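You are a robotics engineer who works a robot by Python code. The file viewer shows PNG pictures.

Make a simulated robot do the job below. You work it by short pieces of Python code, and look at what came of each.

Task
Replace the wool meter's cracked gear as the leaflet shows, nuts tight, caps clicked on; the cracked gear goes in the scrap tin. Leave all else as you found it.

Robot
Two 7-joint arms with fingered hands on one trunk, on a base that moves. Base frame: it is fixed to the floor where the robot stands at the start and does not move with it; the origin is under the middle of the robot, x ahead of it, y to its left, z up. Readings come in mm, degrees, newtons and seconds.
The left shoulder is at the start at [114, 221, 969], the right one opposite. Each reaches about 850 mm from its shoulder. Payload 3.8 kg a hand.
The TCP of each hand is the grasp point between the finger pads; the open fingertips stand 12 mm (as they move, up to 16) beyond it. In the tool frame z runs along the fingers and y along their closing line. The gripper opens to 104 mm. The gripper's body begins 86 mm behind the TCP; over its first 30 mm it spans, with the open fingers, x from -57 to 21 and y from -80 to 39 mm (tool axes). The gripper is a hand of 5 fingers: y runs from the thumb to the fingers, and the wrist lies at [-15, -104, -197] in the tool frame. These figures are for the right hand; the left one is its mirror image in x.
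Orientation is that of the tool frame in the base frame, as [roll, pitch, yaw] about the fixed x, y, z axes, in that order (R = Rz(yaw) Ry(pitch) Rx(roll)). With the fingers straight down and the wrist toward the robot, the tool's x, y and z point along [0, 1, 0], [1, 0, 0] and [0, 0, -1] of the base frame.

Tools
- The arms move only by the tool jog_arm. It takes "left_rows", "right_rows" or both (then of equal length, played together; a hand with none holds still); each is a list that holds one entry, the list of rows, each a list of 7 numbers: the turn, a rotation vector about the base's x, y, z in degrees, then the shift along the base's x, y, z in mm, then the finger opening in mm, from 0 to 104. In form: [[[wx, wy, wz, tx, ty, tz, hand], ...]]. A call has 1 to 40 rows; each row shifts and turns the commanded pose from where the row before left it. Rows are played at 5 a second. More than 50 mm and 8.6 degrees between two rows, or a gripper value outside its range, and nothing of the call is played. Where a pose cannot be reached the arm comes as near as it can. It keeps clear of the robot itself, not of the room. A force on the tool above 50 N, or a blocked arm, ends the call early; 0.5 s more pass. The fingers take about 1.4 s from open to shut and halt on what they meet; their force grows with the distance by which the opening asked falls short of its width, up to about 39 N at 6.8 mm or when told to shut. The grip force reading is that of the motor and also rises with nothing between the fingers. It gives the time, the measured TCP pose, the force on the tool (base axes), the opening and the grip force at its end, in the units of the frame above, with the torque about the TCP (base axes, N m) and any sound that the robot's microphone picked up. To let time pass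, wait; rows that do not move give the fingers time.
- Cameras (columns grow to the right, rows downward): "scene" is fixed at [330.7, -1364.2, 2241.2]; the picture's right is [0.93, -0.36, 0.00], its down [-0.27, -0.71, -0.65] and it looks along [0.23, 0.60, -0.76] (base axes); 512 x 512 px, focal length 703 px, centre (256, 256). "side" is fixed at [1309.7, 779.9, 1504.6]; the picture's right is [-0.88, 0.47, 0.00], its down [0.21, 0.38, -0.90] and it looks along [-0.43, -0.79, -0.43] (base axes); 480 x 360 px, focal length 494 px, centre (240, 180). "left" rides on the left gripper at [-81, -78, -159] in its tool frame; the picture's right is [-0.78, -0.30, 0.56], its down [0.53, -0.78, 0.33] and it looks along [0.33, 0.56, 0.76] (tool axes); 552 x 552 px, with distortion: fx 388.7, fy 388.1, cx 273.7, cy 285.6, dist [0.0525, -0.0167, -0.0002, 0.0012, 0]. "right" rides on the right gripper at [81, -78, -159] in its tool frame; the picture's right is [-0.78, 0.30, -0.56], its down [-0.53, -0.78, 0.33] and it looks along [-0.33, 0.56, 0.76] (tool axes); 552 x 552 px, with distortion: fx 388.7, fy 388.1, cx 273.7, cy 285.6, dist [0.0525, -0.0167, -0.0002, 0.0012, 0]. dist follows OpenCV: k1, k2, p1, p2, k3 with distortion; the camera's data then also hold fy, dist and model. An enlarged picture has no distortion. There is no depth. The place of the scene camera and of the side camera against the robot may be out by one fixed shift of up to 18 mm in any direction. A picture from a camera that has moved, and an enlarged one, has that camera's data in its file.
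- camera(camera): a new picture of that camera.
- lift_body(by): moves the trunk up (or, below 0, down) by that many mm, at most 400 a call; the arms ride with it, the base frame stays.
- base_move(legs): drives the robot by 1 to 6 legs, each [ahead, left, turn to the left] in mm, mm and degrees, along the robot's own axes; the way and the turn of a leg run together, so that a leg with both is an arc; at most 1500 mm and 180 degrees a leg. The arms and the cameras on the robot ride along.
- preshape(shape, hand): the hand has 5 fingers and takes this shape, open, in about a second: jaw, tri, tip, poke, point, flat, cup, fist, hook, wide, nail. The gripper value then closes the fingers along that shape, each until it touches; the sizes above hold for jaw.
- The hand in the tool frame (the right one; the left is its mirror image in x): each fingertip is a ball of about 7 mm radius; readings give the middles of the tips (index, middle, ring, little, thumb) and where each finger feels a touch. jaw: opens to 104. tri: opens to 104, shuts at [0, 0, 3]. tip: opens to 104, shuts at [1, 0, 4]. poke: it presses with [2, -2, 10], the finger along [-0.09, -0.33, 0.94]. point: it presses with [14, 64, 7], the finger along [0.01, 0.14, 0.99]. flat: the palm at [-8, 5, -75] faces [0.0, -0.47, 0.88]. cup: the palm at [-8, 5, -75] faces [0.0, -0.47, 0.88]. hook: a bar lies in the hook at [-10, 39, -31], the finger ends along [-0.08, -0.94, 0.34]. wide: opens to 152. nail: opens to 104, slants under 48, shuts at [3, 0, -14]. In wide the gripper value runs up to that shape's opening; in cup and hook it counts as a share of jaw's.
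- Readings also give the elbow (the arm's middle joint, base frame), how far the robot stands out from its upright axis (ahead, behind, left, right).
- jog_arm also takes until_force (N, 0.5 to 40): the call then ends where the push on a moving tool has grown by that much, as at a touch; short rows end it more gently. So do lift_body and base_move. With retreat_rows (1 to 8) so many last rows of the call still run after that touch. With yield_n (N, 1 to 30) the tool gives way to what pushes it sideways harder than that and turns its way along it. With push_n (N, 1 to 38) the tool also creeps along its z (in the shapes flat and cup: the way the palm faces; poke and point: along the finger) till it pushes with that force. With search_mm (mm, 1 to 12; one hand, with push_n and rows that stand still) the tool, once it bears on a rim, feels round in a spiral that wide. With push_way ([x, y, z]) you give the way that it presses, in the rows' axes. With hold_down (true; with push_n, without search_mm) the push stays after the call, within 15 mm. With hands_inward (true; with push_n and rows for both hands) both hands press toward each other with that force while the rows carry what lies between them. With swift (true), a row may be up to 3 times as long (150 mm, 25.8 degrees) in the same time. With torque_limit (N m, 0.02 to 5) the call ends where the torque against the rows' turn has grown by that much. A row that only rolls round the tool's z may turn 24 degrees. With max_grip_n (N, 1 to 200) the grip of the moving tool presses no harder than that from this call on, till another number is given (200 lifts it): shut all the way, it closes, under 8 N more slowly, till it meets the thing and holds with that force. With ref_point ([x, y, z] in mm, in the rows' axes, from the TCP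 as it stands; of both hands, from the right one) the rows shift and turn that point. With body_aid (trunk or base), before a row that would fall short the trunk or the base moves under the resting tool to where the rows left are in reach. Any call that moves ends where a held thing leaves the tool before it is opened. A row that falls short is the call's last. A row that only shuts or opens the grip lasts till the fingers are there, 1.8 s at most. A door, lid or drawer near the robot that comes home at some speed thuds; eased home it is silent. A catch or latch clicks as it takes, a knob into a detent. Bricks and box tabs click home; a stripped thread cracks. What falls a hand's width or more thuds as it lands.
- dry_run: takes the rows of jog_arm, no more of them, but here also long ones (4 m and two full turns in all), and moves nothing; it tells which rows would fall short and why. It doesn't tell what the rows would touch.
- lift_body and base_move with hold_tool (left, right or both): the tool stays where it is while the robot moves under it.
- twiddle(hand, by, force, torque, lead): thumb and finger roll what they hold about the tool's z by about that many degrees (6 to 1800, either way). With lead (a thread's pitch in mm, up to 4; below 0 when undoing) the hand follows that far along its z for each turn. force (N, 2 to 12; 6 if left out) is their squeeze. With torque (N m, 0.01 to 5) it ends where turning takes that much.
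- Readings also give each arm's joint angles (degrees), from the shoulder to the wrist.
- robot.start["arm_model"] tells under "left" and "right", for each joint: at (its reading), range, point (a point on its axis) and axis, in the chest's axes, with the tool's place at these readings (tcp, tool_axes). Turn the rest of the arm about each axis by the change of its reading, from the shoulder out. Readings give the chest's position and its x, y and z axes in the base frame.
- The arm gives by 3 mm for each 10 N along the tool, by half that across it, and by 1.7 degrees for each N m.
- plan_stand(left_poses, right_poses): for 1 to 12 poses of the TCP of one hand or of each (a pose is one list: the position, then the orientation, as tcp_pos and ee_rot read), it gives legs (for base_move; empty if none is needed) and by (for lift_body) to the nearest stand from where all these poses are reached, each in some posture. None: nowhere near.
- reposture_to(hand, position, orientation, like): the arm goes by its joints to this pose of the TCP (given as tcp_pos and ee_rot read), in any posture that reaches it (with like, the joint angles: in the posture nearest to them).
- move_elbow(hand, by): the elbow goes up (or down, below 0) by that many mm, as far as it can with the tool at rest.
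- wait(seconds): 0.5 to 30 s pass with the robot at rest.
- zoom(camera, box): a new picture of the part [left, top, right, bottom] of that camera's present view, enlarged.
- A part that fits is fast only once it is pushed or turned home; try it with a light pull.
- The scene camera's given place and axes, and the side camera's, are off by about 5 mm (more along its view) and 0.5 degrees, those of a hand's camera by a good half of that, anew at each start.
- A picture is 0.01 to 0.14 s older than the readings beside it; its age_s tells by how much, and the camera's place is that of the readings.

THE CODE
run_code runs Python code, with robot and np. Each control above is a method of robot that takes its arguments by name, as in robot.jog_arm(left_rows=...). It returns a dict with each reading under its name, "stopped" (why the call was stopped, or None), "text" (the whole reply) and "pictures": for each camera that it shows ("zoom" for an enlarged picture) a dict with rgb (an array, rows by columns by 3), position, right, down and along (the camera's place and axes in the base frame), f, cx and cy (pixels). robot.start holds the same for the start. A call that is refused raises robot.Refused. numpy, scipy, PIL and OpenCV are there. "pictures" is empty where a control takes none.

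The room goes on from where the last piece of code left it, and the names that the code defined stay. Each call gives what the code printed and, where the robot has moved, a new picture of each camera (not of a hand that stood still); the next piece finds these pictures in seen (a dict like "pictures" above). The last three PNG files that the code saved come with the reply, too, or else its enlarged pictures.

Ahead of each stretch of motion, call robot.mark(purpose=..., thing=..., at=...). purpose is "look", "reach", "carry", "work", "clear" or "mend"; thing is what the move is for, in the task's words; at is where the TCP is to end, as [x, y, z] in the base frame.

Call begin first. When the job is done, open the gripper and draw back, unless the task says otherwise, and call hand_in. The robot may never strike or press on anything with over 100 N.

Request:
begin()

```text
The code runs in /workdir/runs/start0.
t: 0.0
left_tcp_pos: [519.6, 209.0, 998.0]
left_ee_rot: [-180.0, 0.0, 90.0]
left_ft_force: [0.7, -0.1, -0.3]
left_torque: [-0.01, -0.01, 0.02]
left_finger_gap: 103.6
left_grasp_force: 0.0
left_shape: jaw
left_fingertips: [[-5.8, 58.0, 3.6], [10.9, 59.0, 4.0], [28.3, 60.3, -0.1], [42.8, 56.6, -19.6], [-0.4, -58.7, 2.3]]
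left_joint angles: [101.9, 49.5, -35.4, 116.8, 69.6, -115.2, 48.6]
left_elbow: [319.7, 431.4, 959.3]
right_tcp_pos: [468.6, -193.2, 1045.7]
right_ee_rot: [180.0, 0.0, 90.0]
right_ft_force: [0.4, -0.5, -0.3]
right_torque: [0.01, -0.01, -0.04]
right_finger_gap: 103.7
right_grasp_force: 0.0
right_shape: jaw
right_fingertips: [[6.7, 58.1, 2.8], [-11.4, 59.4, 4.2], [-28.1, 58.6, 0.1], [-42.7, 56.8, -18.9], [0.0, -59.1, 1.9]]
right_joint angles: [121.7, 53.6, -47.2, 118.0, 85.0, -115.2, 57.4]
right_elbow: [297.2, -441.5, 1022.2]
trunk travel left (down, up): [-75.0, 381.0]
robot x, y, heading: [0.9, 1.3, -0.1]
stands out: [596.0, 316.0, 512.0, 521.0]
chest position: [77.2, 0.7, 984.8]
chest axes: [[0.9295, 0.0, -0.3688], [0.0, 1.0, 0.0], [0.3688, 0.0, 0.9295]]
at 0 s; pictures: scene, right, left, side
```

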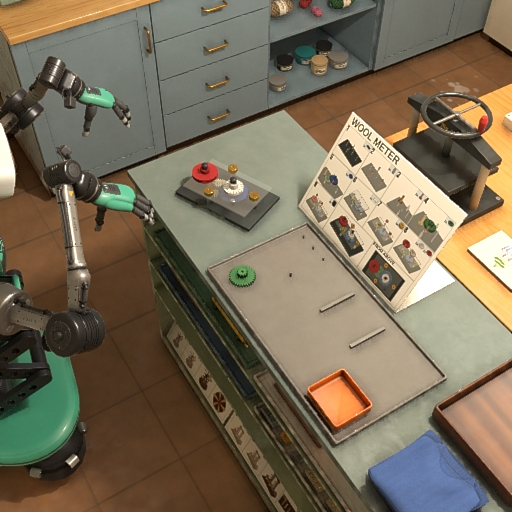

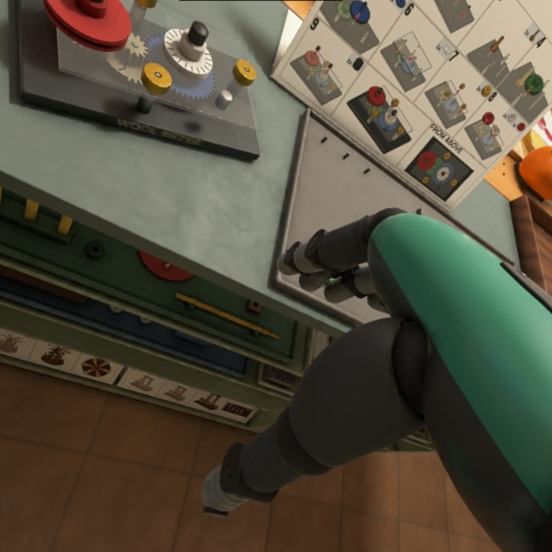

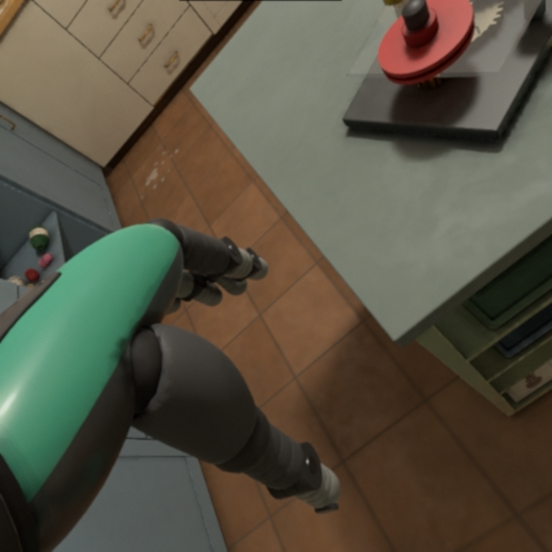

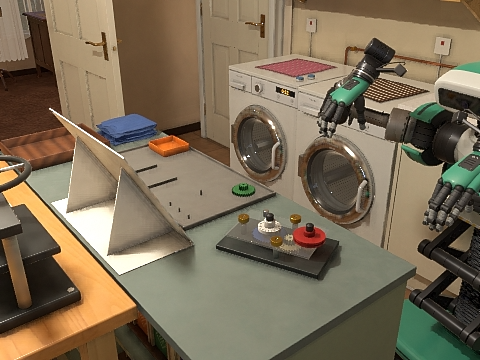

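```python
from PIL import Image
import os
def save(p,name):
    Image.fromarray(p['rgb']).save(name)
def zm(cam,box,name):
    r=robot.zoom(camera=cam,box=box)
    p=r['pictures']['zoom']; save(p,name); return p
p=zm('scene',[295,105,475,315],'a.png'); print(p['rgb'].shape,{k:v for k,v in p.items() if k!='rgb'})
p=zm('scene',[170,140,290,240],'b.png')
p=zm('right',[270,0,552,220],'c.png')
print(robot.start.keys())
```

```text
(512, 512, 3) {'position': array([  330.7, -1364.2,  2241.2]), 'right': array([ 0.9331, -0.3596,  0.    ]), 'down': array([-0.2746, -0.7126, -0.6456]), 'along': array([ 0.2321,  0.6024, -0.7637]), 'f': 1714.8, 'cx': -58.5, 'cy': 368.2, 'age_s': 0.119}
dict_keys(['stopped', 'text', 't', 'left_tcp_pos', 'left_ee_rot', 'left_ft_force', 'left_torque', 'left_finger_gap', 'left_grasp_force', 'left_shape', 'left_fingertips', 'left_joint angles', 'left_elbow', 'right_tcp_pos', 'right_ee_rot', 'right_ft_force', 'right_torque', 'right_finger_gap', 'right_grasp_force', 'right_shape', 'right_fingertips', 'right_joint angles', 'right_elbow', 'trunk travel left (down, up)', 'robot x, y, heading', 'stands out', 'chest position', 'chest axes', 'pictures', 'arm_model'])
at 0 s; pictures: a.png, b.png, c.png
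```

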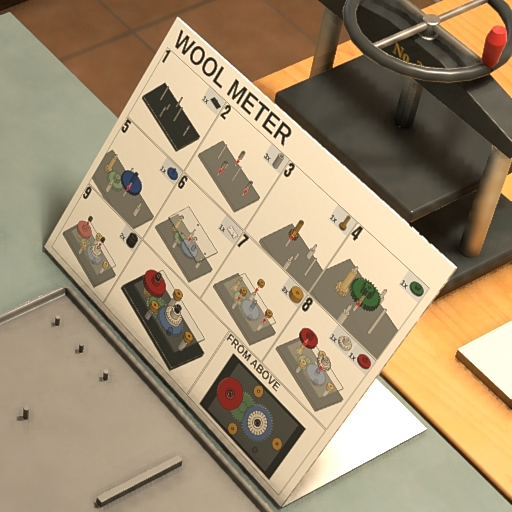

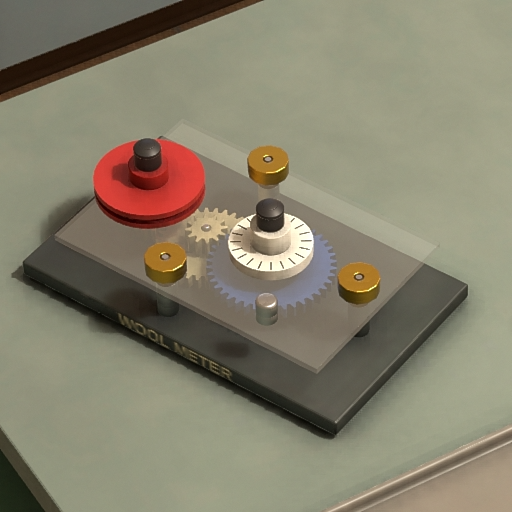

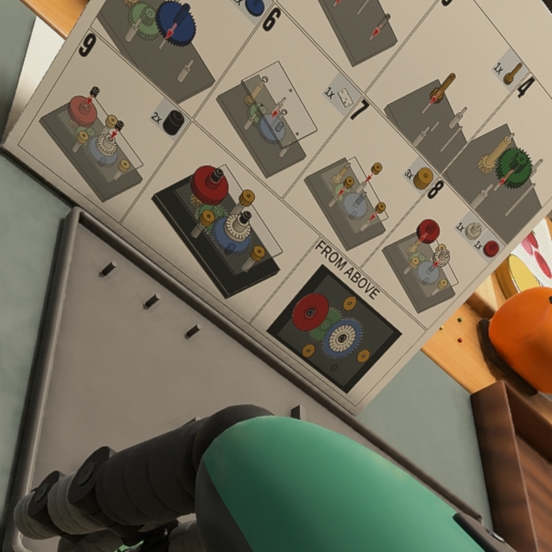

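```python
import cv2
def ray(p,u,v):
    d=p['right']*(u-p['cx'])/p['f']+p['down']*(v-p['cy'])/p.get('fy',p['f'])+p['along']
    return d/np.linalg.norm(d)
def proj(p,X):
    X=np.atleast_2d(np.array(X,float))-p['position']
    z=X@p['along']
    return np.stack([p['cx']+p['f']*(X@p['right'])/z,p['cy']+p.get('fy',p['f'])*(X@p['down'])/z],-1)
def onz(p,u,v,z):
    d=ray(p,u,v); return p['position']+d*(z-p['position'][2])/d[2]
def tri(obs):
    A=np.zeros((3,3));b=np.zeros(3)
    for p,u,v in obs:
        d=ray(p,u,v);M=np.eye(3)-np.outer(d,d);A+=M;b+=M@p['position']
    X=np.linalg.solve(A,b)
    res=[np.linalg.norm((np.eye(3)-np.outer(ray(p,u,v),ray(p,u,v)))@(X-p['position'])) for p,u,v in obs]
    return X,res
# mosaic of scene at 6x
def mosaic(cam,x0,y0,nx,ny,s=85):
    rows=[]
    for j in range(ny):
        row=[]
        for i in range(nx):
            r=robot.zoom(camera=cam,box=[x0+i*s,y0+j*s,x0+(i+1)*s,y0+(j+1)*s]); row.append(r['pictures']['zoom']['rgb'])
        rows.append(np.hstack(row))
    return np.vstack(rows)
M=mosaic('scene',295,105,3,3,70)
k=M.shape[0]/210
src=np.array([[178,18],[457,267],[283,503],[44,250]],np.float32)*(M.shape[0]/512)
dst=np.array([[0,0],[1500,0],[1500,1150],[0,1150]],np.float32)
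# first picture's box was widened to a square
x_off=(280-295)*k
src[:,0]+=x_off
W=cv2.warpPerspective(M,cv2.getPerspectiveTransform(src,dst),(1500,1150),flags=cv2.INTER_CUBIC)
Image.fromarray(W).save('a.png')
```

```text
at 0 s; pictures: a.png
```

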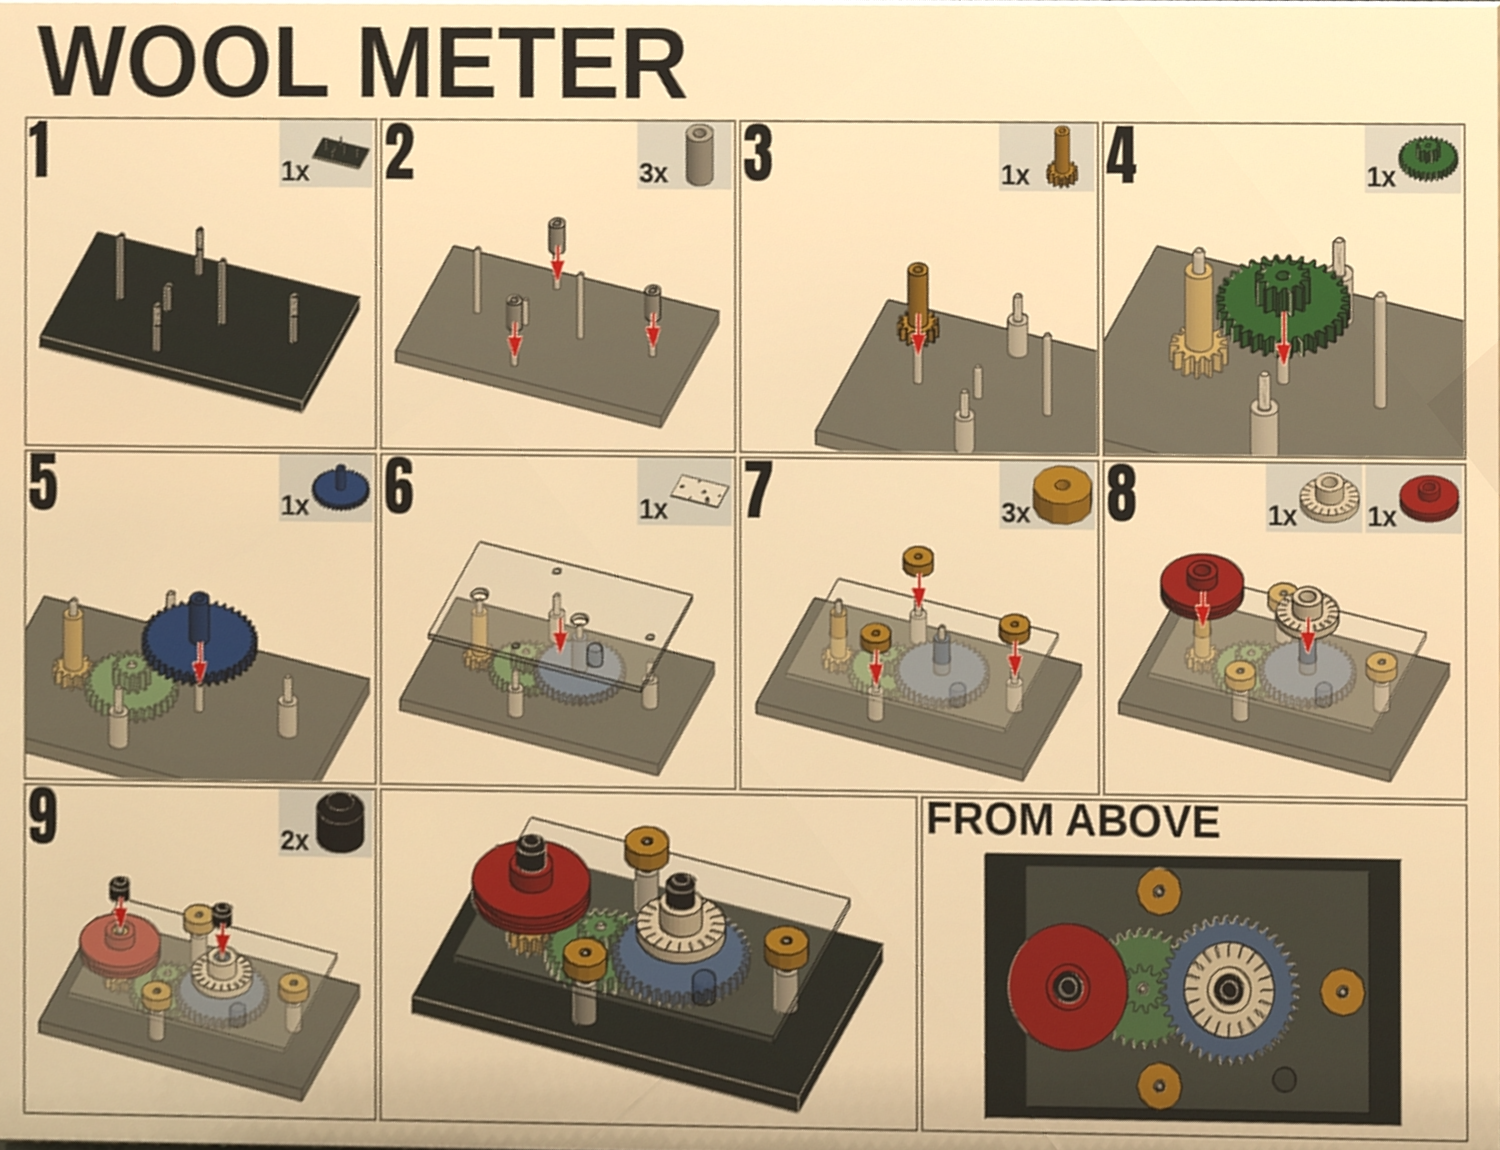

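```python
Z={}
Z['sc']=zm('scene',[172,145,282,235],'a.png')
Z['si']=zm('side',[210,195,345,285],'b.png')
Z['r']=zm('right',[10,0,280,170],'c.png')
for k,p in Z.items(): print(k,p['rgb'].shape,{k:v for k,v in p.items() if k!='rgb'})
```

```text
sc (512, 512, 3) {'position': array([  330.7, -1364.2,  2241.2]), 'right': array([ 0.9331, -0.3596,  0.    ]), 'down': array([-0.2746, -0.7126, -0.6456]), 'along': array([ 0.2321,  0.6024, -0.7637]), 'f': 3273.8, 'cx': 391.0, 'cy': 563.2, 'age_s': 0.119}
si (360, 480, 3) {'position': array([1309.7,  779.9, 1504.6]), 'right': array([-0.88 ,  0.475,  0.   ]), 'down': array([ 0.2051,  0.3801, -0.9019]), 'along': array([-0.4284, -0.7937, -0.4319]), 'f': 1758.4, 'cx': 106.7, 'cy': -33.3, 'age_s': 0.124}
r (552, 552, 3) {'position': array([ 391.9, -111.9, 1205.4]), 'right': array([ 0.2947, -0.7769,  0.5564]), 'down': array([-0.7773, -0.5336, -0.3334]), 'along': array([ 0.5558, -0.3343, -0.7611]), 'f': 810.8, 'cx': 538.8, 'cy': 582.4, 'age_s': 0.036}
at 0 s; pictures: a.png, b.png, c.png
```

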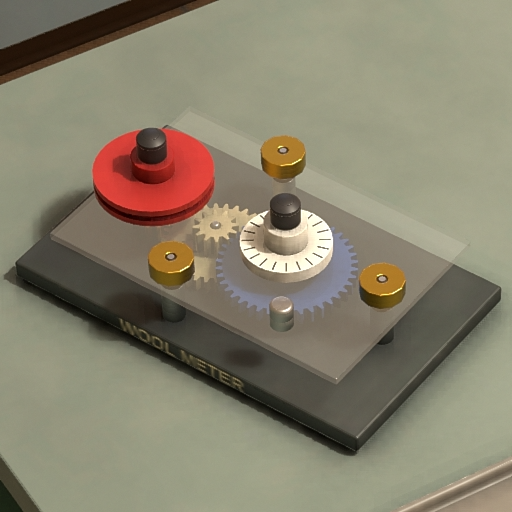

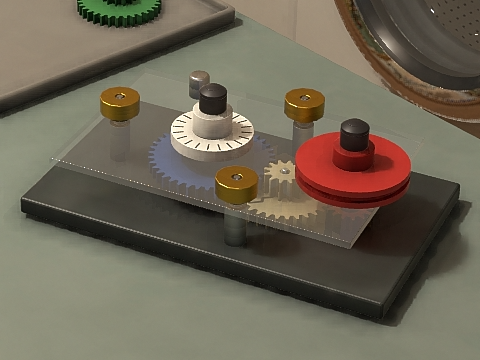

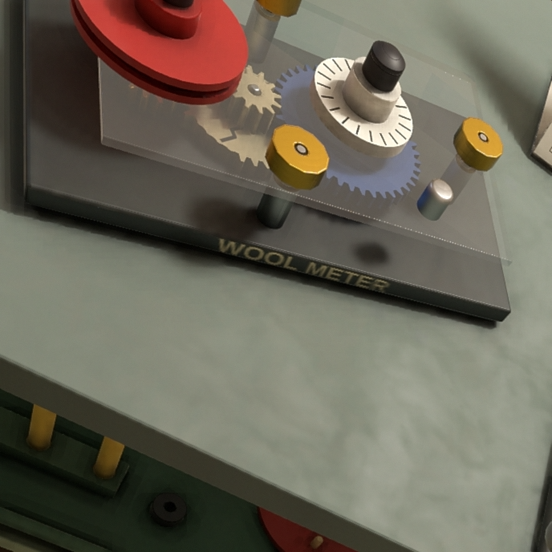

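```python
Z['sct']=zm('scene',[200,215,350,365],'a.png')
Z['sit']=zm('side',[120,120,290,240],'b.png')
Z['l']=zm('left',[330,0,552,160],'c.png')
print(robot.start['arm_model'])
```

```text
{'left': {'at': [101.85, 49.49, -35.41, 116.83, 69.62, -115.17, 48.6], 'range': [[-66.0, 170.0], [-23.0, 147.0], [-147.0, 147.0], [2.0, 144.0], [-164.0, 164.0], [-115.0, 115.0], [-172.0, 172.0]], 'point': [[39.8, 152.1, 0.1], [39.8, 221.1, 0.1], [95.5, 287.7, 11.8], [233.2, 432.0, 65.4], [248.1, 375.8, 157.6], [236.6, 224.3, 320.9], [283.5, 224.3, 292.3]], 'axis': [[0.0, -1.0, 0.0], [-0.2056, 0.0, 0.9786], [-0.6357, -0.7603, -0.1336], [0.7256, -0.5294, -0.4396], [0.0517, 0.679, -0.7323], [-0.3905, -0.6612, -0.6406], [-0.8539, 0.0, 0.5205]], 'slides': [False, False, False, False, False, False, False], 'tcp': [406.4, 209.3, 176.1], 'tool_axes': [[0.0001, 1.0, 0.0001], [0.9296, -0.0001, 0.3687], [0.3687, 0.0, -0.9296]]}, 'right': {'at': [121.69, 53.56, -47.18, 117.98, 85.0, -115.17, 57.36], 'range': [[-66.0, 170.0], [-23.0, 147.0], [-147.0, 147.0], [2.0, 144.0], [-164.0, 164.0], [-115.0, 115.0], [-172.0, 172.0]], 'point': [[39.8, -152.1, 0.1], [39.8, -221.1, 0.1], [84.1, -291.6, 27.4], [191.6, -443.1, 117.5], [195.4, -378.1, 204.9], [171.1, -208.1, 347.3], [218.0, -208.1, 318.6]], 'axis': [[0.0, -1.0, 0.0], [0.5254, 0.0, -0.8508], [0.5054, -0.8045, 0.3121], [-0.8506, -0.4037, 0.3368], [-0.1091, 0.7622, 0.6381], [0.4382, -0.5393, 0.7191], [0.8539, 0.0, -0.5204]], 'slides': [False, False, False, False, False, False, False], 'tcp': [340.9, -193.2, 202.4], 'tool_axes': [[0.0, 1.0, 0.0], [0.9295, 0.0, 0.3688], [0.3688, 0.0, -0.9295]]}}
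at 0 s; pictures: a.png, b.png, c.png
```

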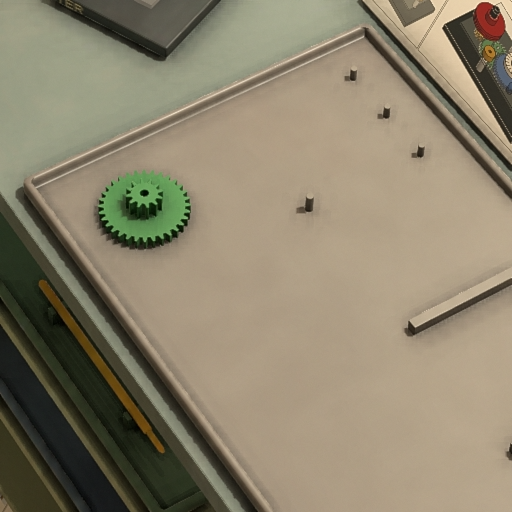

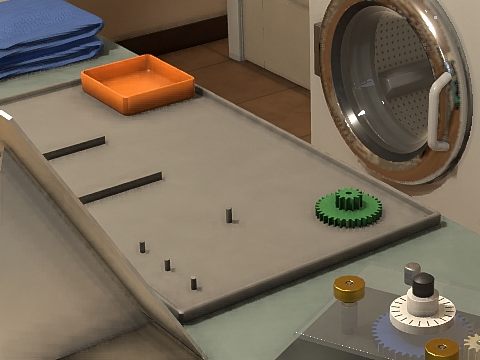

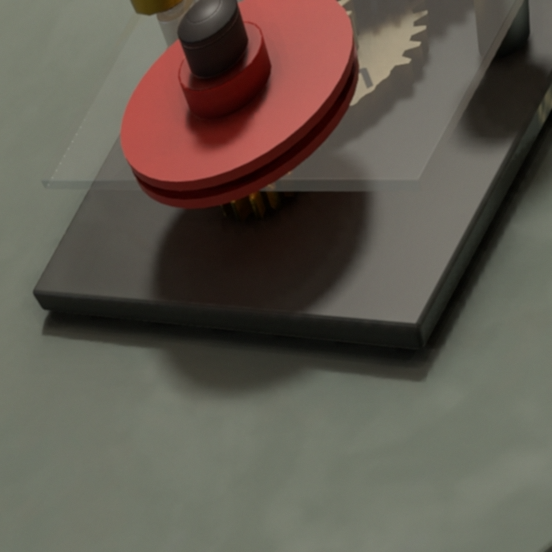

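```python
np.set_printoptions(precision=1,suppress=True)
F={'nutA':[('sc',171,256),('si',304,97),('r',302,149)],
'nutB':[('sc',283,150),('si',237,177)],
'nutC':[('sc',382,279),('si',120,97),('r',483,137)],
'pin':[('sc',215,226),('si',285,171),('r',255,90)],
'capD':[('sc',285,203),('si',213,90),('r',386,54)],
'capR':[('sc',151,137),('si',355,125),('l',209,14)],
'knob':[('sc',281,305),('si',199,75),('r',441,189)],
'c1':[('sc',17,267),('si',459,184),('r',28,197),('l',420,326)],
'c2':[('sc',356,441),('r',510,311)],
'c3':[('sc',500,290),('si',21,199)],
'c4':[('sc',167,126),('si',384,304),('l',35,291)],
'green':[('sct',144,193),('sit',349,191)],
'peg1':[('sct',353,69),('sit',194,278)],
'peg2':[('sct',386,106),('sit',167,261)],
'peg3':[('sct',420,145),('sit',142,242)],
'peg4':[('sct',309,196),('sit',229,209)],
'bar1':[('sct',410,321),('sit',161,172)],
}
for k,o in F.items():
    X,res=tri([(Z[c],u,v) for c,u,v in o]); print(k,X,np.array(res))
```

```text
nutA [708.3 -52.4 923.5] [13.3  3.5 13. ]
nutB [792.9   2.1 915. ] [4.3 4.3]
nutC [ 814.7 -111.9  921.8] [12.7  3.5 12.1]
pin [747.6 -14.1 899.5] [13.5  4.  13.4]
capD [776.4 -56.  945. ] [12.6  4.2 12.2]
capR [723.8  28.2 942.1] [13.4  5.5 12.4]
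knob [ 754.1 -110.7  922.5] [13.4  3.3 12.8]
c1 [639.   27.3 873.3] [19.5  2.9  8.5 12.1]
c2 [ 771.  -180.6  874.8] [13.9 13.9]
c3 [ 889.6 -107.   865.7] [5. 5.]
c4 [756.4 108.7 872.6] [13.4  3.8 12.8]
green [ 695.3 -330.6  884.9] [2.9 2.9]
peg1 [ 892.7 -262.9  870.7] [4.4 4.4]
peg2 [ 901.6 -305.7  869.9] [4.7 4.7]
peg3 [ 909.2 -350.7  870.8] [4.6 4.6]
peg4 [ 810.4 -368.9  874.8] [3.6 3.6]
bar1 [ 834.3 -493.9  869. ] [3. 3.]
at 0 s; pictures: none, as the robot has not moved
```

```python
Z['sch']=zm('scene',[60,70,190,240],'a.png')
Z['sih']=zm('side',[300,90,480,240],'b.png')
Z['sct2']=zm('scene',[280,270,460,450],'c.png')
from scipy.spatial.transform import Rotation as Rot
def Rof(e): return Rot.from_euler('xyz',e,degrees=True).as_matrix()
s=robot.start
for h in ['left','right']:
    T=np.array(s[h+'_tcp_pos'])+np.array(s[h+'_fingertips'])@Rof(s[h+'_ee_rot']).T
    print(h,proj(Z['sch'],T),proj(Z['sih'],T))
print(s['pictures']['right'].keys())
```

```text
left [[289.2 148.4]
 [285.6 137.8]
 [281.6 122.9]
 [271.   97.7]
 [162.8 173.2]] [[347.2 324.7]
 [361.9 334.6]
 [378.3 340.5]
 [400.3 326.7]
 [448.4 293.5]]
right [[345.3 408.7]
 [353.4 425. ]
 [357.8 436.1]
 [358.1 432.5]
 [201.1 452.8]] [[113.7 114.3]
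 [102.6 110.6]
 [ 94.4 102.4]
 [ 89.   82.3]
 [192.6  94.5]]
dict_keys(['position', 'right', 'down', 'along', 'f', 'cx', 'cy', 'fy', 'dist', 'model', 'age_s', 'rgb'])
at 0 s; pictures: a.png, b.png, c.png
```

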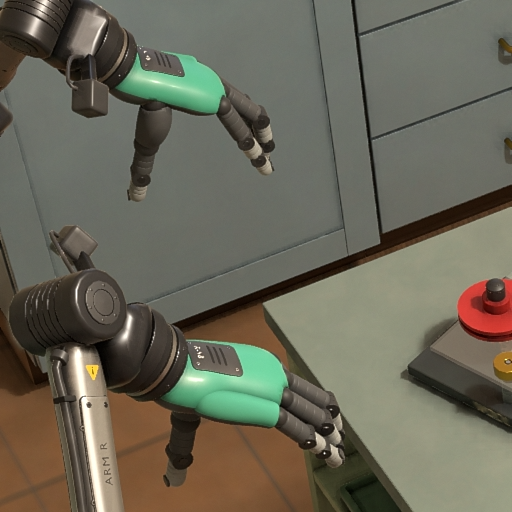

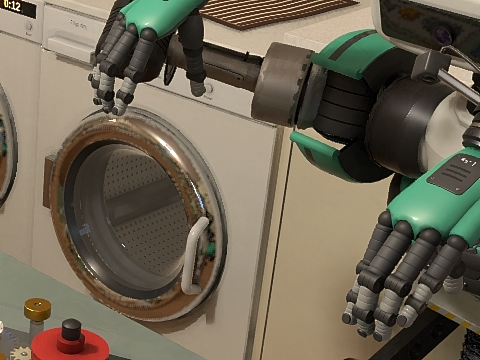

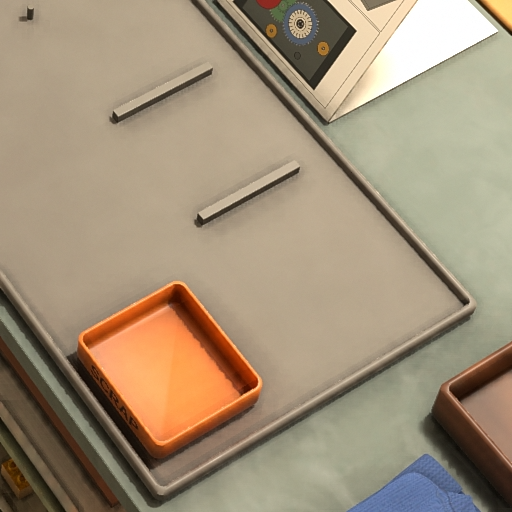

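```python
Z['r2']=zm('right',[280,90,440,250],'a.png')
Z['r3']=zm('right',[180,220,500,540],'b.png')
Z['l2']=zm('left',[160,60,552,552],'c.png')
```

```text
at 0 s; pictures: a.png, b.png, c.png
```

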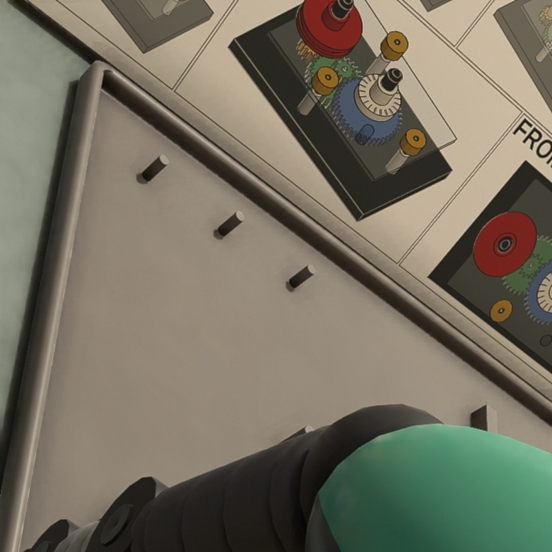

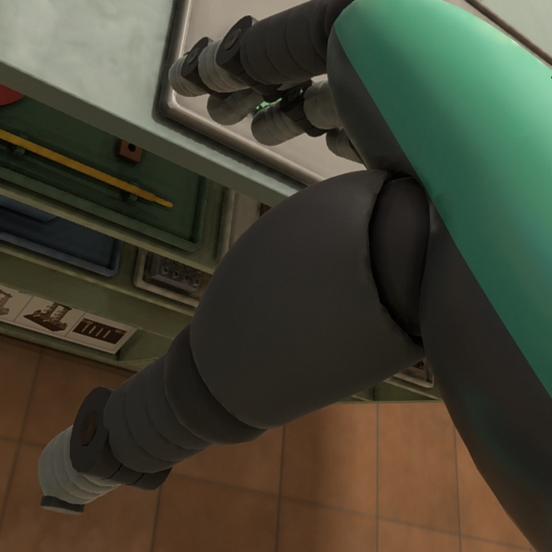

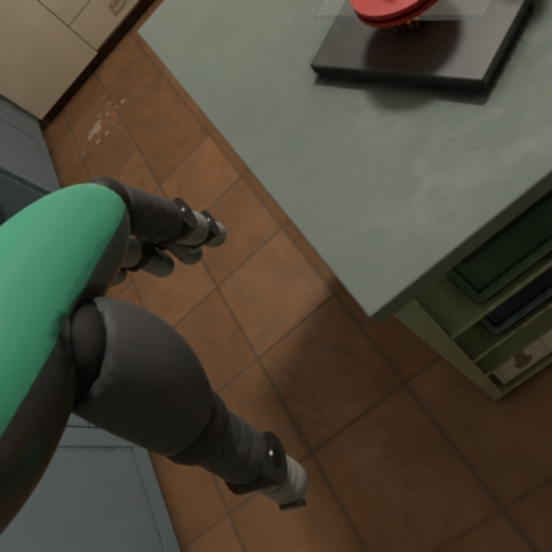

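```python
from scipy.optimize import least_squares
CAM={'sc':'scene','sct':'scene','sch':'scene','sct2':'scene','si':'side','sit':'side','sih':'side','r':'right','r2':'right','r3':'right','l':'left','l2':'left'}
def corr(p,c):
    # c: rotation (deg) and shift (mm) in the camera's own axes
    B=np.stack([p['right'],p['down'],p['along']],1)
    U,_,Vt=np.linalg.svd(B);B=U@Vt
    B2=B@Rot.from_rotvec(np.radians(c[:3])).as_matrix()
    q=dict(p);q['right'],q['down'],q['along']=B2.T;q['position']=p['position']+B@c[3:]
    return q
F['peg1'].append(('r2',164,159));F['peg2'].append(('r2',239,215));F['peg3'].append(('r2',311,269))
F['tray1']=[('sct',366,29),('sit',183,315),('r2',101,64)]
F['tray2']=[('sct',28,182),('sit',438,216)]
F['tab1']=[('sch',263,301),('l2',370,317)]
F['lth']=[('sch',137,192),('sih',455,280)]
F['rth']=[('sch',174,476),('sih',198,88)]
F['lix']=[('sch',265,167),('sih',349,317)]
F['tin1']=[('sct2',178,283),('sit',81,71)]
KN={}
for n,h,i in [('lth','left',4),('rth','right',4),('lix','left',0)]:
    KN[n]=np.array(s[h+'_tcp_pos'])+Rof(s[h+'_ee_rot'])@np.array(s[h+'_fingertips'][i])
del F['tin1']
cams=['scene','side','right','left']
def BA(F,KN,verbose=True):
    names=list(F)
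    X0=np.array([tri([(Z[c],u,v) for c,u,v in F[n]])[0] for n in names])
    def res(x):
        C={c:x[6*i:6*i+6] for i,c in enumerate(cams)};X=x[24:].reshape(-1,3);r=[]
        Q={k:corr(Z[k],C[CAM[k]]) for k in CAM}
        for n,P in zip(names,X):
            for c,u,v in F[n]:
                q=Q[c];d=(P-q['position'])@q['along']
                sig=max(1.2,0.2*q['f']/d)
                r+=list((proj(q,P)[0]-[u,v])/sig)
            if n in KN: r+=list((P-KN[n])/2.0)
        for c in cams:
            if c in('scene','side'): r+=list(C[c][:3]/0.4)+list(C[c][3:]/12)
            else: r+=list(C[c][:3]/0.25)+list(C[c][3:]/2.0)
        return np.array(r)
    o=least_squares(res,np.r_[np.zeros(24),X0.ravel()],loss='soft_l1')
    C={c:o.x[6*i:6*i+6] for i,c in enumerate(cams)}
    return C,dict(zip(names,o.x[24:].reshape(-1,3))),o
C,P,o=BA(F,KN)
np.set_printoptions(precision=2,suppress=True)
print(o.cost,C)
for n in P: print(n,P[n],[ (c,np.round(proj(corr(Z[c],C[CAM[c]]),P[n])[0]-[u,v],1).tolist()) for c,u,v in F[n]])
```

```text
22.97024412712924 {'scene': array([ 0.27,  0.28,  0.19, 10.33, -9.31,  6.68]), 'side': array([ -0.21,  -0.39,   0.48,   0.11,   1.04, -10.93]), 'right': array([-0.13, -0.01, -0.22, -0.64,  0.09,  3.29]), 'left': array([ 0.15,  0.14,  0.09,  0.5 , -0.19, -4.1 ])}
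nutA [724.89 -45.72 921.11] [('sc', [0.7, 0.0]), ('si', [0.0, -0.6]), ('r', [-0.6, 0.2])]
nutB [815.85  15.89 920.75] [('sc', [-0.0, -0.0]), ('si', [-0.0, 0.0])]
nutC [ 831.23 -106.67  920.21] [('sc', [-0.1, 0.3]), ('si', [-0.4, -0.4]), ('r', [-0.4, -0.2])]
pin [764.61  -7.02 897.1 ] [('sc', [1.0, -0.5]), ('si', [-0.1, -0.8]), ('r', [-1.0, 0.6])]
capD [793.6 -49.2 942.9] [('sc', [-0.2, -0.7]), ('si', [0.3, 0.8]), ('r', [0.8, 0.3])]
capR [739.08  30.39 942.91] [('sc', [-0.3, 1.5]), ('si', [0.2, 0.1]), ('l', [-0.5, -0.3])]
knob [ 770.35 -105.09  920.61] [('sc', [0.2, -0.6]), ('si', [0.3, 0.2]), ('r', [0.2, 0.5])]
c1 [650.55  29.64 870.52] [('sc', [-0.1, -0.6]), ('si', [0.0, 1.2]), ('r', [0.8, -3.1]), ('l', [1.3, 0.6])]
c2 [ 788.53 -176.14  871.58] [('sc', [0.4, -1.2]), ('r', [-0.1, 1.4])]
c3 [911.23 -94.71 871.72] [('sc', [0.4, 0.0]), ('si', [0.5, -0.0])]
c4 [773.06 112.69 872.67] [('sc', [-0.8, 0.1]), ('si', [-0.7, 0.1]), ('l', [-0.2, -0.0])]
green [ 717.32 -317.21  888.39] [('sct', [-0.3, -0.0]), ('sit', [-0.5, 0.0])]
peg1 [ 913.56 -251.13  875.56] [('sct', [-0.3, 0.3]), ('sit', [0.1, 0.5]), ('r2', [0.3, -0.2])]
peg2 [ 921.88 -294.98  874.81] [('sct', [0.2, 1.0]), ('sit', [0.6, -0.1]), ('r2', [0.0, -0.5])]
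peg3 [ 929.19 -339.77  874.92] [('sct', [-0.1, 1.2]), ('sit', [0.9, 0.7]), ('r2', [0.4, -0.7])]
peg4 [ 831.46 -356.75  879.15] [('sct', [-0.1, -0.0]), ('sit', [-0.2, 0.0])]
bar1 [ 854.87 -482.57  873.25] [('sct', [-0.4, 0.0]), ('sit', [-0.7, -0.0])]
tray1 [ 943.8  -209.27  869.37] [('sct', [-0.0, -1.7]), ('sit', [-1.7, -1.3]), ('r2', [-0.7, 0.7])]
tray2 [ 646.76 -260.42  867.86] [('sct', [-0.1, -0.0]), ('sit', [-0.1, 0.0])]
tab1 [548.71 177.75 860.04] [('sch', [-1.4, 1.0]), ('l2', [-0.6, -0.7])]
lth [460.01 208.8  997.68] [('sch', [-0.4, -0.2]), ('sih', [-0.8, 0.8])]
rth [ 409.09 -193.09 1043.48] [('sch', [0.2, 0.0]), ('sih', [0.2, -0.2])]
lix [578.94 203.79 993.7 ] [('sch', [1.4, 1.0]), ('sih', [2.5, -1.1])]
at 0 s; pictures: none, as the robot has not moved
```

```python
def zmc(cam,box,name=None):
    r=robot.zoom(camera=cam,box=[int(round(b)) for b in box]); p=r['pictures']['zoom']
    q=corr(p,C[cam]); q['raw']=p; q['cam']=cam
    if name: save(q,name)
    return q
def circ(c,r,z,n=72):
    t=np.linspace(0,2*np.pi,n+1);return np.stack([c[0]+r*np.cos(t),c[1]+r*np.sin(t),np.full(n+1,z)],1)
def draw(p,curves,scale=2,col=(0,255,255),crop=None,pts=()):
    im=cv2.resize(p['rgb'],None,fx=scale,fy=scale,interpolation=cv2.INTER_CUBIC)
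    for cv in curves:
        uv=(proj(p,cv)+0.5)*scale-0.5
        cv2.polylines(im,[np.round(uv*16).astype(np.int32)],False,col,1,cv2.LINE_AA,4)
    for X in pts:
        uv=(proj(p,X)[0]+0.5)*scale-0.5
        cv2.drawMarker(im,tuple(np.round(uv).astype(int).tolist()),(255,0,255),cv2.MARKER_CROSS,10,1)
    return im
Z1=zmc('side',[248,205,328,265]); Z2=zmc('side',[230,200,310,260])
Z3=zmc('right',[130,10,260,140])
Image.fromarray(draw(Z1,[],3)).save('a.png');Image.fromarray(draw(Z2,[],3)).save('b.png');Image.fromarray(draw(Z3,[],2)).save('c.png')
```

```text
at 0 s; pictures: a.png, b.png, c.png
```

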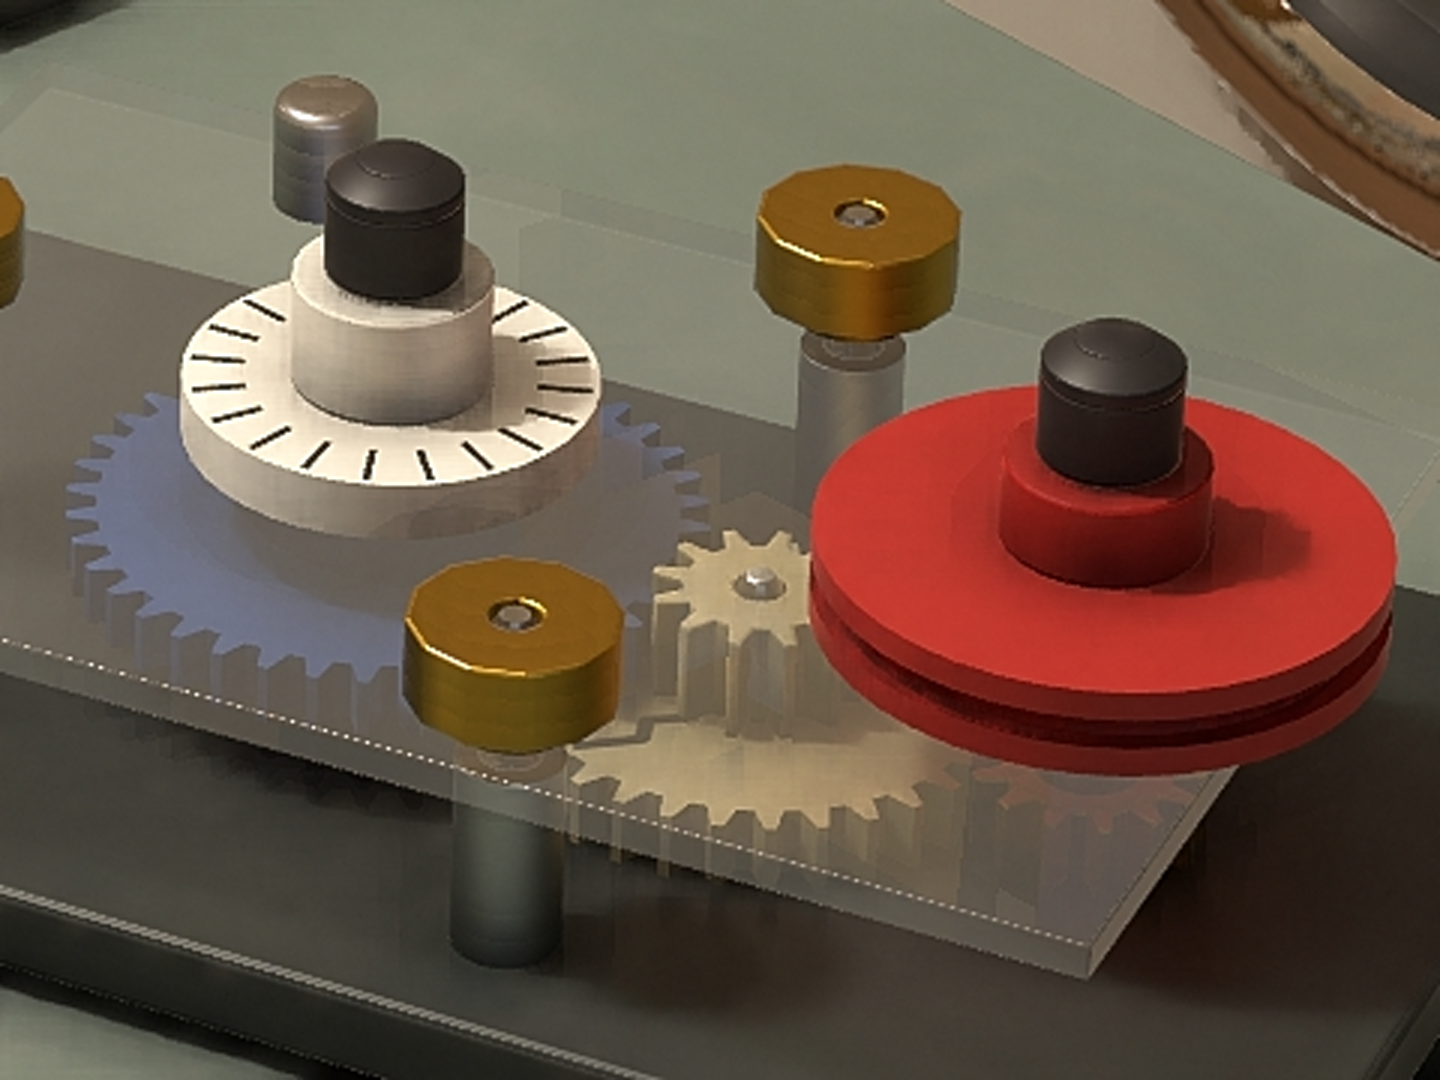

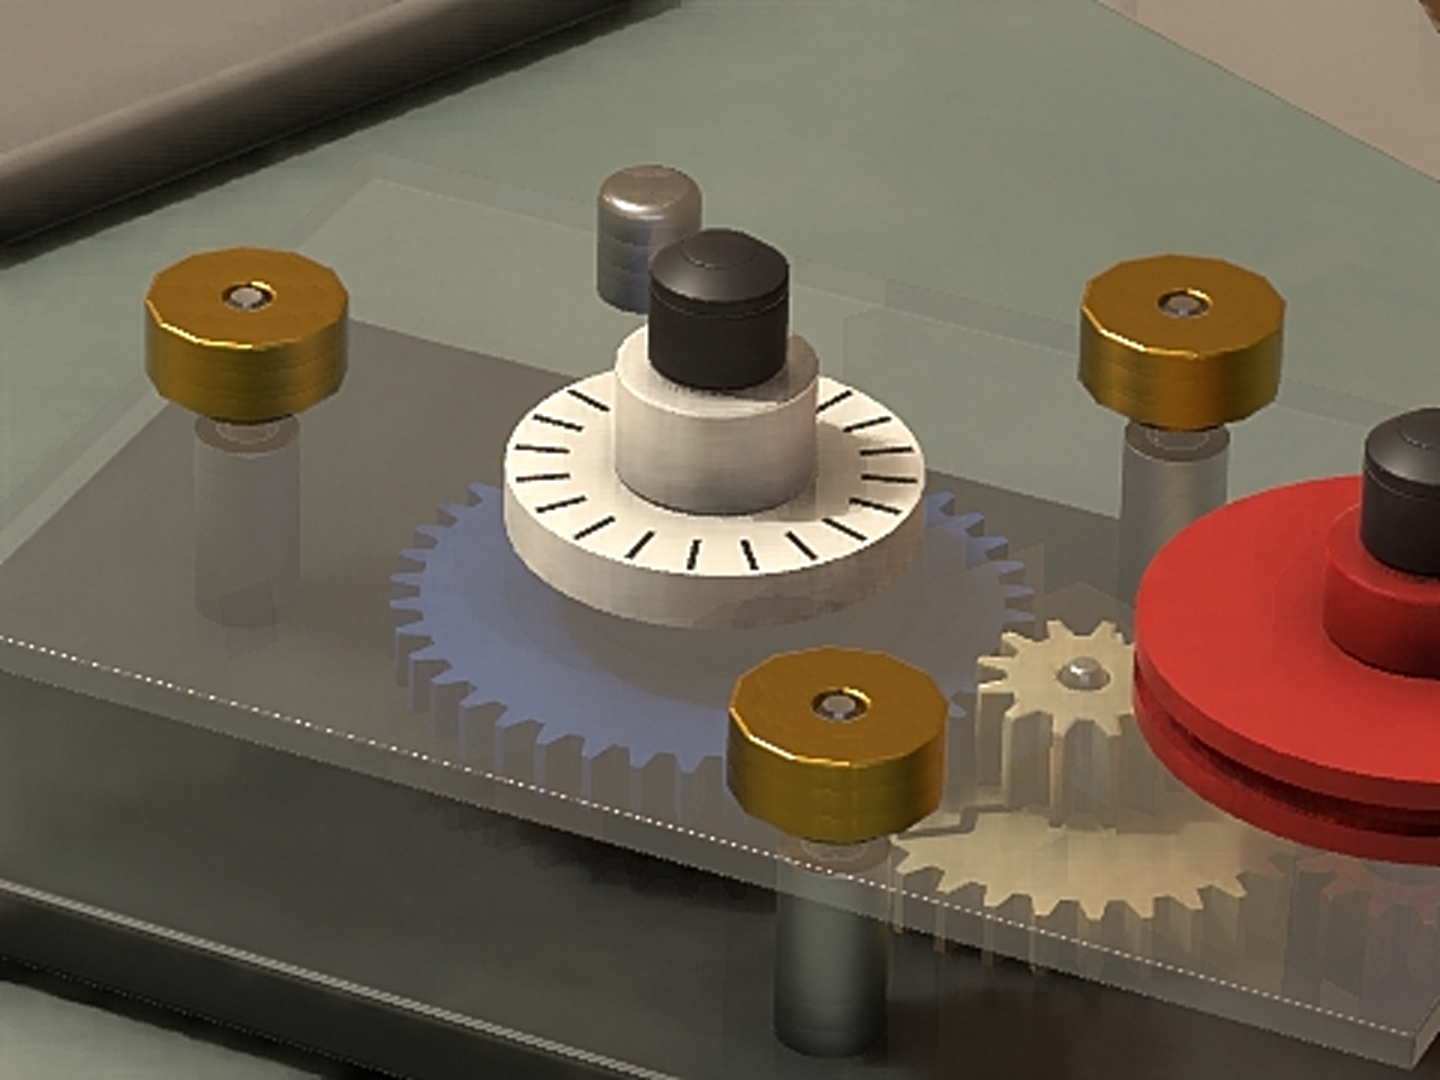

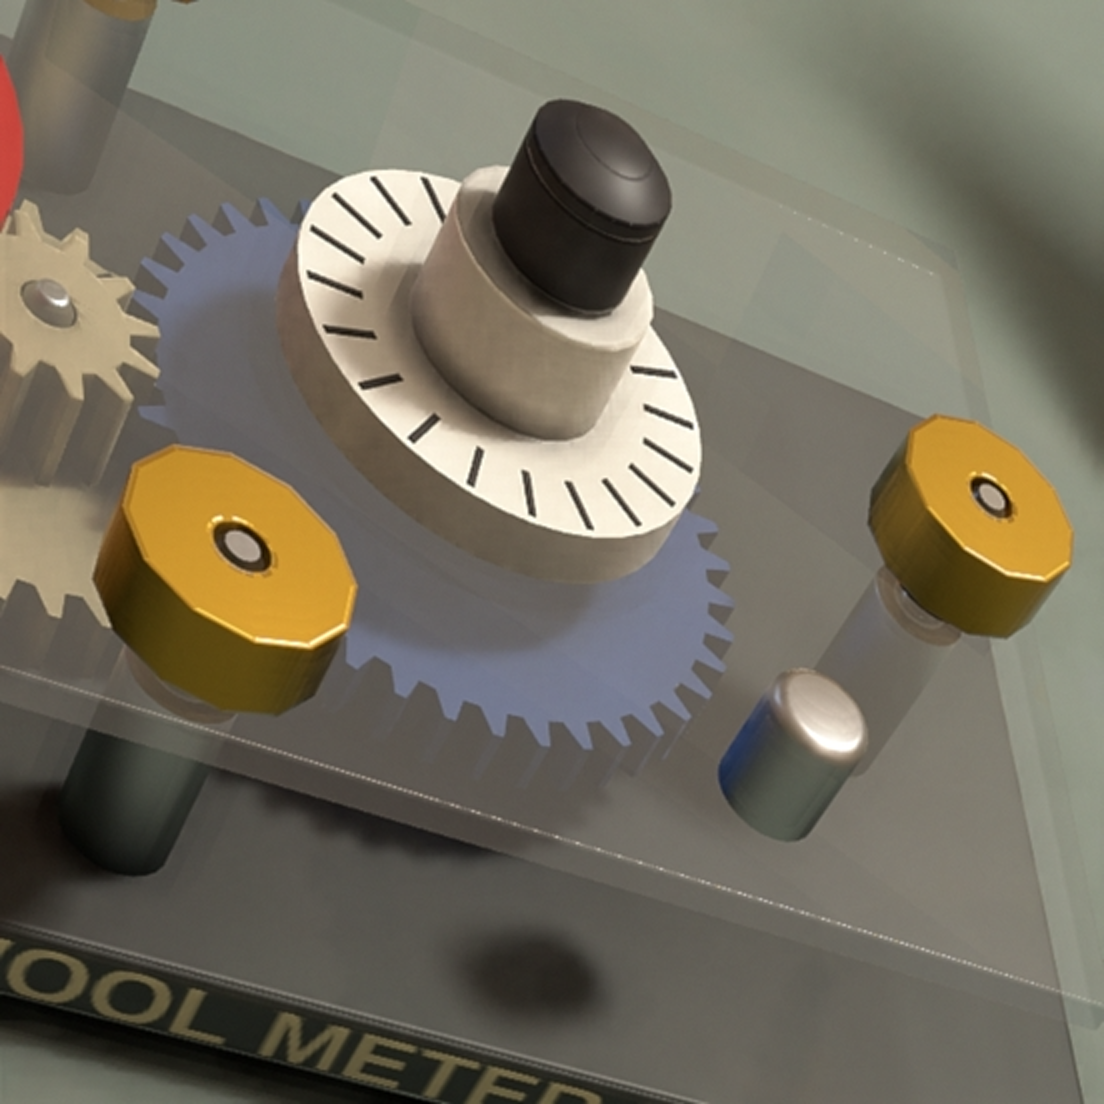

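```python
def up(u,v,sc): return ((u+0.5)/sc-0.5,(v+0.5)/sc-0.5)
def rad(p,c,uv1,uv2,sc):
    out=[]
    for uv in (uv1,uv2):
        d=ray(p,*up(*uv,sc))[:2];d/=np.linalg.norm(d);w=np.array(c[:2])-p['position'][:2]
        out.append(d[0]*w[1]-d[1]*w[0])
    return abs(out[0]-out[1])/2,(out[0]+out[1])/2
def hfront(p,c,r,uv,sc):
    d=ray(p,*up(*uv,sc));D=np.linalg.norm(np.array(c[:2])-p['position'][:2])-r
    return p['position'][2]+d[2]*D/np.linalg.norm(d[:2])
def rep(n,c,l,r,fr):
    R,off=rad(Z1,c,l,r,3);print(n,'R %.2f off %.2f'%(R,off),[round(hfront(Z1,c,R,f,3),1) for f in fr])
rep('capD',P['capD'],(325,220),(465,220),[(395,208),(394,298)])
rep('hubD',P['capD'],(291,320),(494,320),[(393,322),(392,424)])
rep('dial',P['capD'],(181,400),(602,400),[(391,486),(390,539)])
rep('capR',P['capR'],(1039,400),(1186,400),[(1113,395),(1109,485)])
rep('hubR',P['capR'],(1002,490),(1213,490),[(1110,510),(1107,587)])
rep('red',P['capR'],(811,540),(1396,540),[(1125,691),(1120,775)])
rep('nutB',P['nutB'],(404,650),(624,650),[(514,672),(512,753)])
rep('spB',P['nutB'],(452,850),(563,850),[(510,785),(507,968)])
rep('nutA',P['nutA'],(756,240),(961,240),[(858,265),(855,342)])
rep('knob',P['knob'],(274,150),(378,150),[(326,130),(325,224)])
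rep('blue',P['capD'],(66,505),(712,505),[(385,680)])
rep('pinion',P['pin'],(653,580),(867,580),[(760,643),(758,738)])
print(onz(Z1,*up(1090,945,3),908),onz(Z1,*up(1090,978,3),904),onz(Z1,*up(45,65,3),908))
print(onz(Z3,*up(1104,1008,2),908),onz(Z3,*up(958,250,2),908))
q=corr(Z['sc'],C['scene'])
for uv in [(48,236),(190,108),(468,244),(338,378)]: print(onz(q,*uv,908))
q=corr(Z['sct'],C['scene'])
print('green',onz(q,98,208,872),onz(q,191,208,872))
q=corr(Z['sct2'],C['scene'])
for n,uv,z in [('bar1a',(114,113),872),('bar1b',(211,65),872),('bar2a',(198,216),872),('bar2b',(297,164),872),('tin',(178,283),890),('tin',(262,384),890),('tin',(162,447),890),('tin',(79,341),890),('tray',(474,305),869),('tray',(162,494),869)]: print(n,onz(q,*uv,z))
q=corr(s['pictures']['scene'],C['scene'])
for n,uv,z in [('edge',(128,171),860),('edge',(364,508),860),('base',(80,400),250),('base',(84,440),100),('leafBL',(298,207),862),('leafBR',(396,311),862)]: print(n,onz(q,*uv,z))
qs=corr(s['pictures']['side'],C['side'])
print('leaf TL',tri([(q,353,112),(qs,123,156)]),'TR',tri([(q,468,214),(qs,50,109)]))
```

```text
capD R 8.91 off -0.15 [np.float64(943.8), np.float64(930.6)]
hubD R 12.99 off -0.24 [np.float64(929.5), np.float64(914.5)]
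dial R 27.05 off -0.22 [np.float64(914.0), np.float64(906.1)]
capR R 8.93 off 0.02 [np.float64(942.3), np.float64(929.5)]
hubR R 12.88 off 0.05 [np.float64(928.3), np.float64(917.3)]
red R 35.80 off -0.26 [np.float64(917.2), np.float64(905.2)]
nutB R 13.34 off -0.21 [np.float64(921.3), np.float64(909.7)]
spB R 6.81 off -0.36 [np.float64(900.8), np.float64(874.0)]
nutA R 13.37 off 0.49 [np.float64(920.2), np.float64(908.6)]
knob R 7.00 off 0.14 [np.float64(920.0), np.float64(905.5)]
blue R 41.74 off -0.36 [np.float64(894.6)]
pinion R 13.51 off 0.07 [np.float64(896.5), np.float64(882.4)]
[784.23  91.83 908.  ] [784.59  92.68 904.  ] [ 787.41 -151.77  908.  ]
[ 778.82 -155.81  908.  ] [891.32 -83.19 908.  ]
[666.64   9.44 908.  ]
[780.73  84.96 908.  ]
[893.23 -86.11 908.  ]
[ 784.05 -159.63  908.  ]
green [ 685.66 -305.75  872.  ] [ 749.11 -330.52  872.  ]
bar1a [ 854.71 -483.61  872.  ]
bar1b [ 954.06 -467.59  872.  ]
bar2a [ 874.91 -602.3   872.  ]
bar2b [ 974.08 -586.21  872.  ]
tin [ 825.76 -662.34  890.  ]
tin [ 846.07 -764.58  890.  ]
tin [ 753.53 -783.83  890.  ]
tin [ 732.75 -681.    890.  ]
tray [1041.46 -754.38  869.  ]
tray [ 743.55 -808.91  869.  ]
edge [550.95 173.52 860.  ]
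edge [ 736.77 -948.    860.  ]
base [ 229.48 -131.33  250.  ]
base [ 201.72 -188.79  100.  ]
leafBL [ 948.01 -138.93  862.  ]
leafBR [1027.9  -547.51  862.  ]
leaf TL (array([1095.69, -116.68, 1127.8 ]), [np.float64(0.1462900351157342), np.float64(0.14629003511570662)]) TR (array([1171.11, -526.67, 1124.45]), [np.float64(1.9647497629603503), np.float64(1.9647497629603554)])
at 0 s; pictures: none, as the robot has not moved
```

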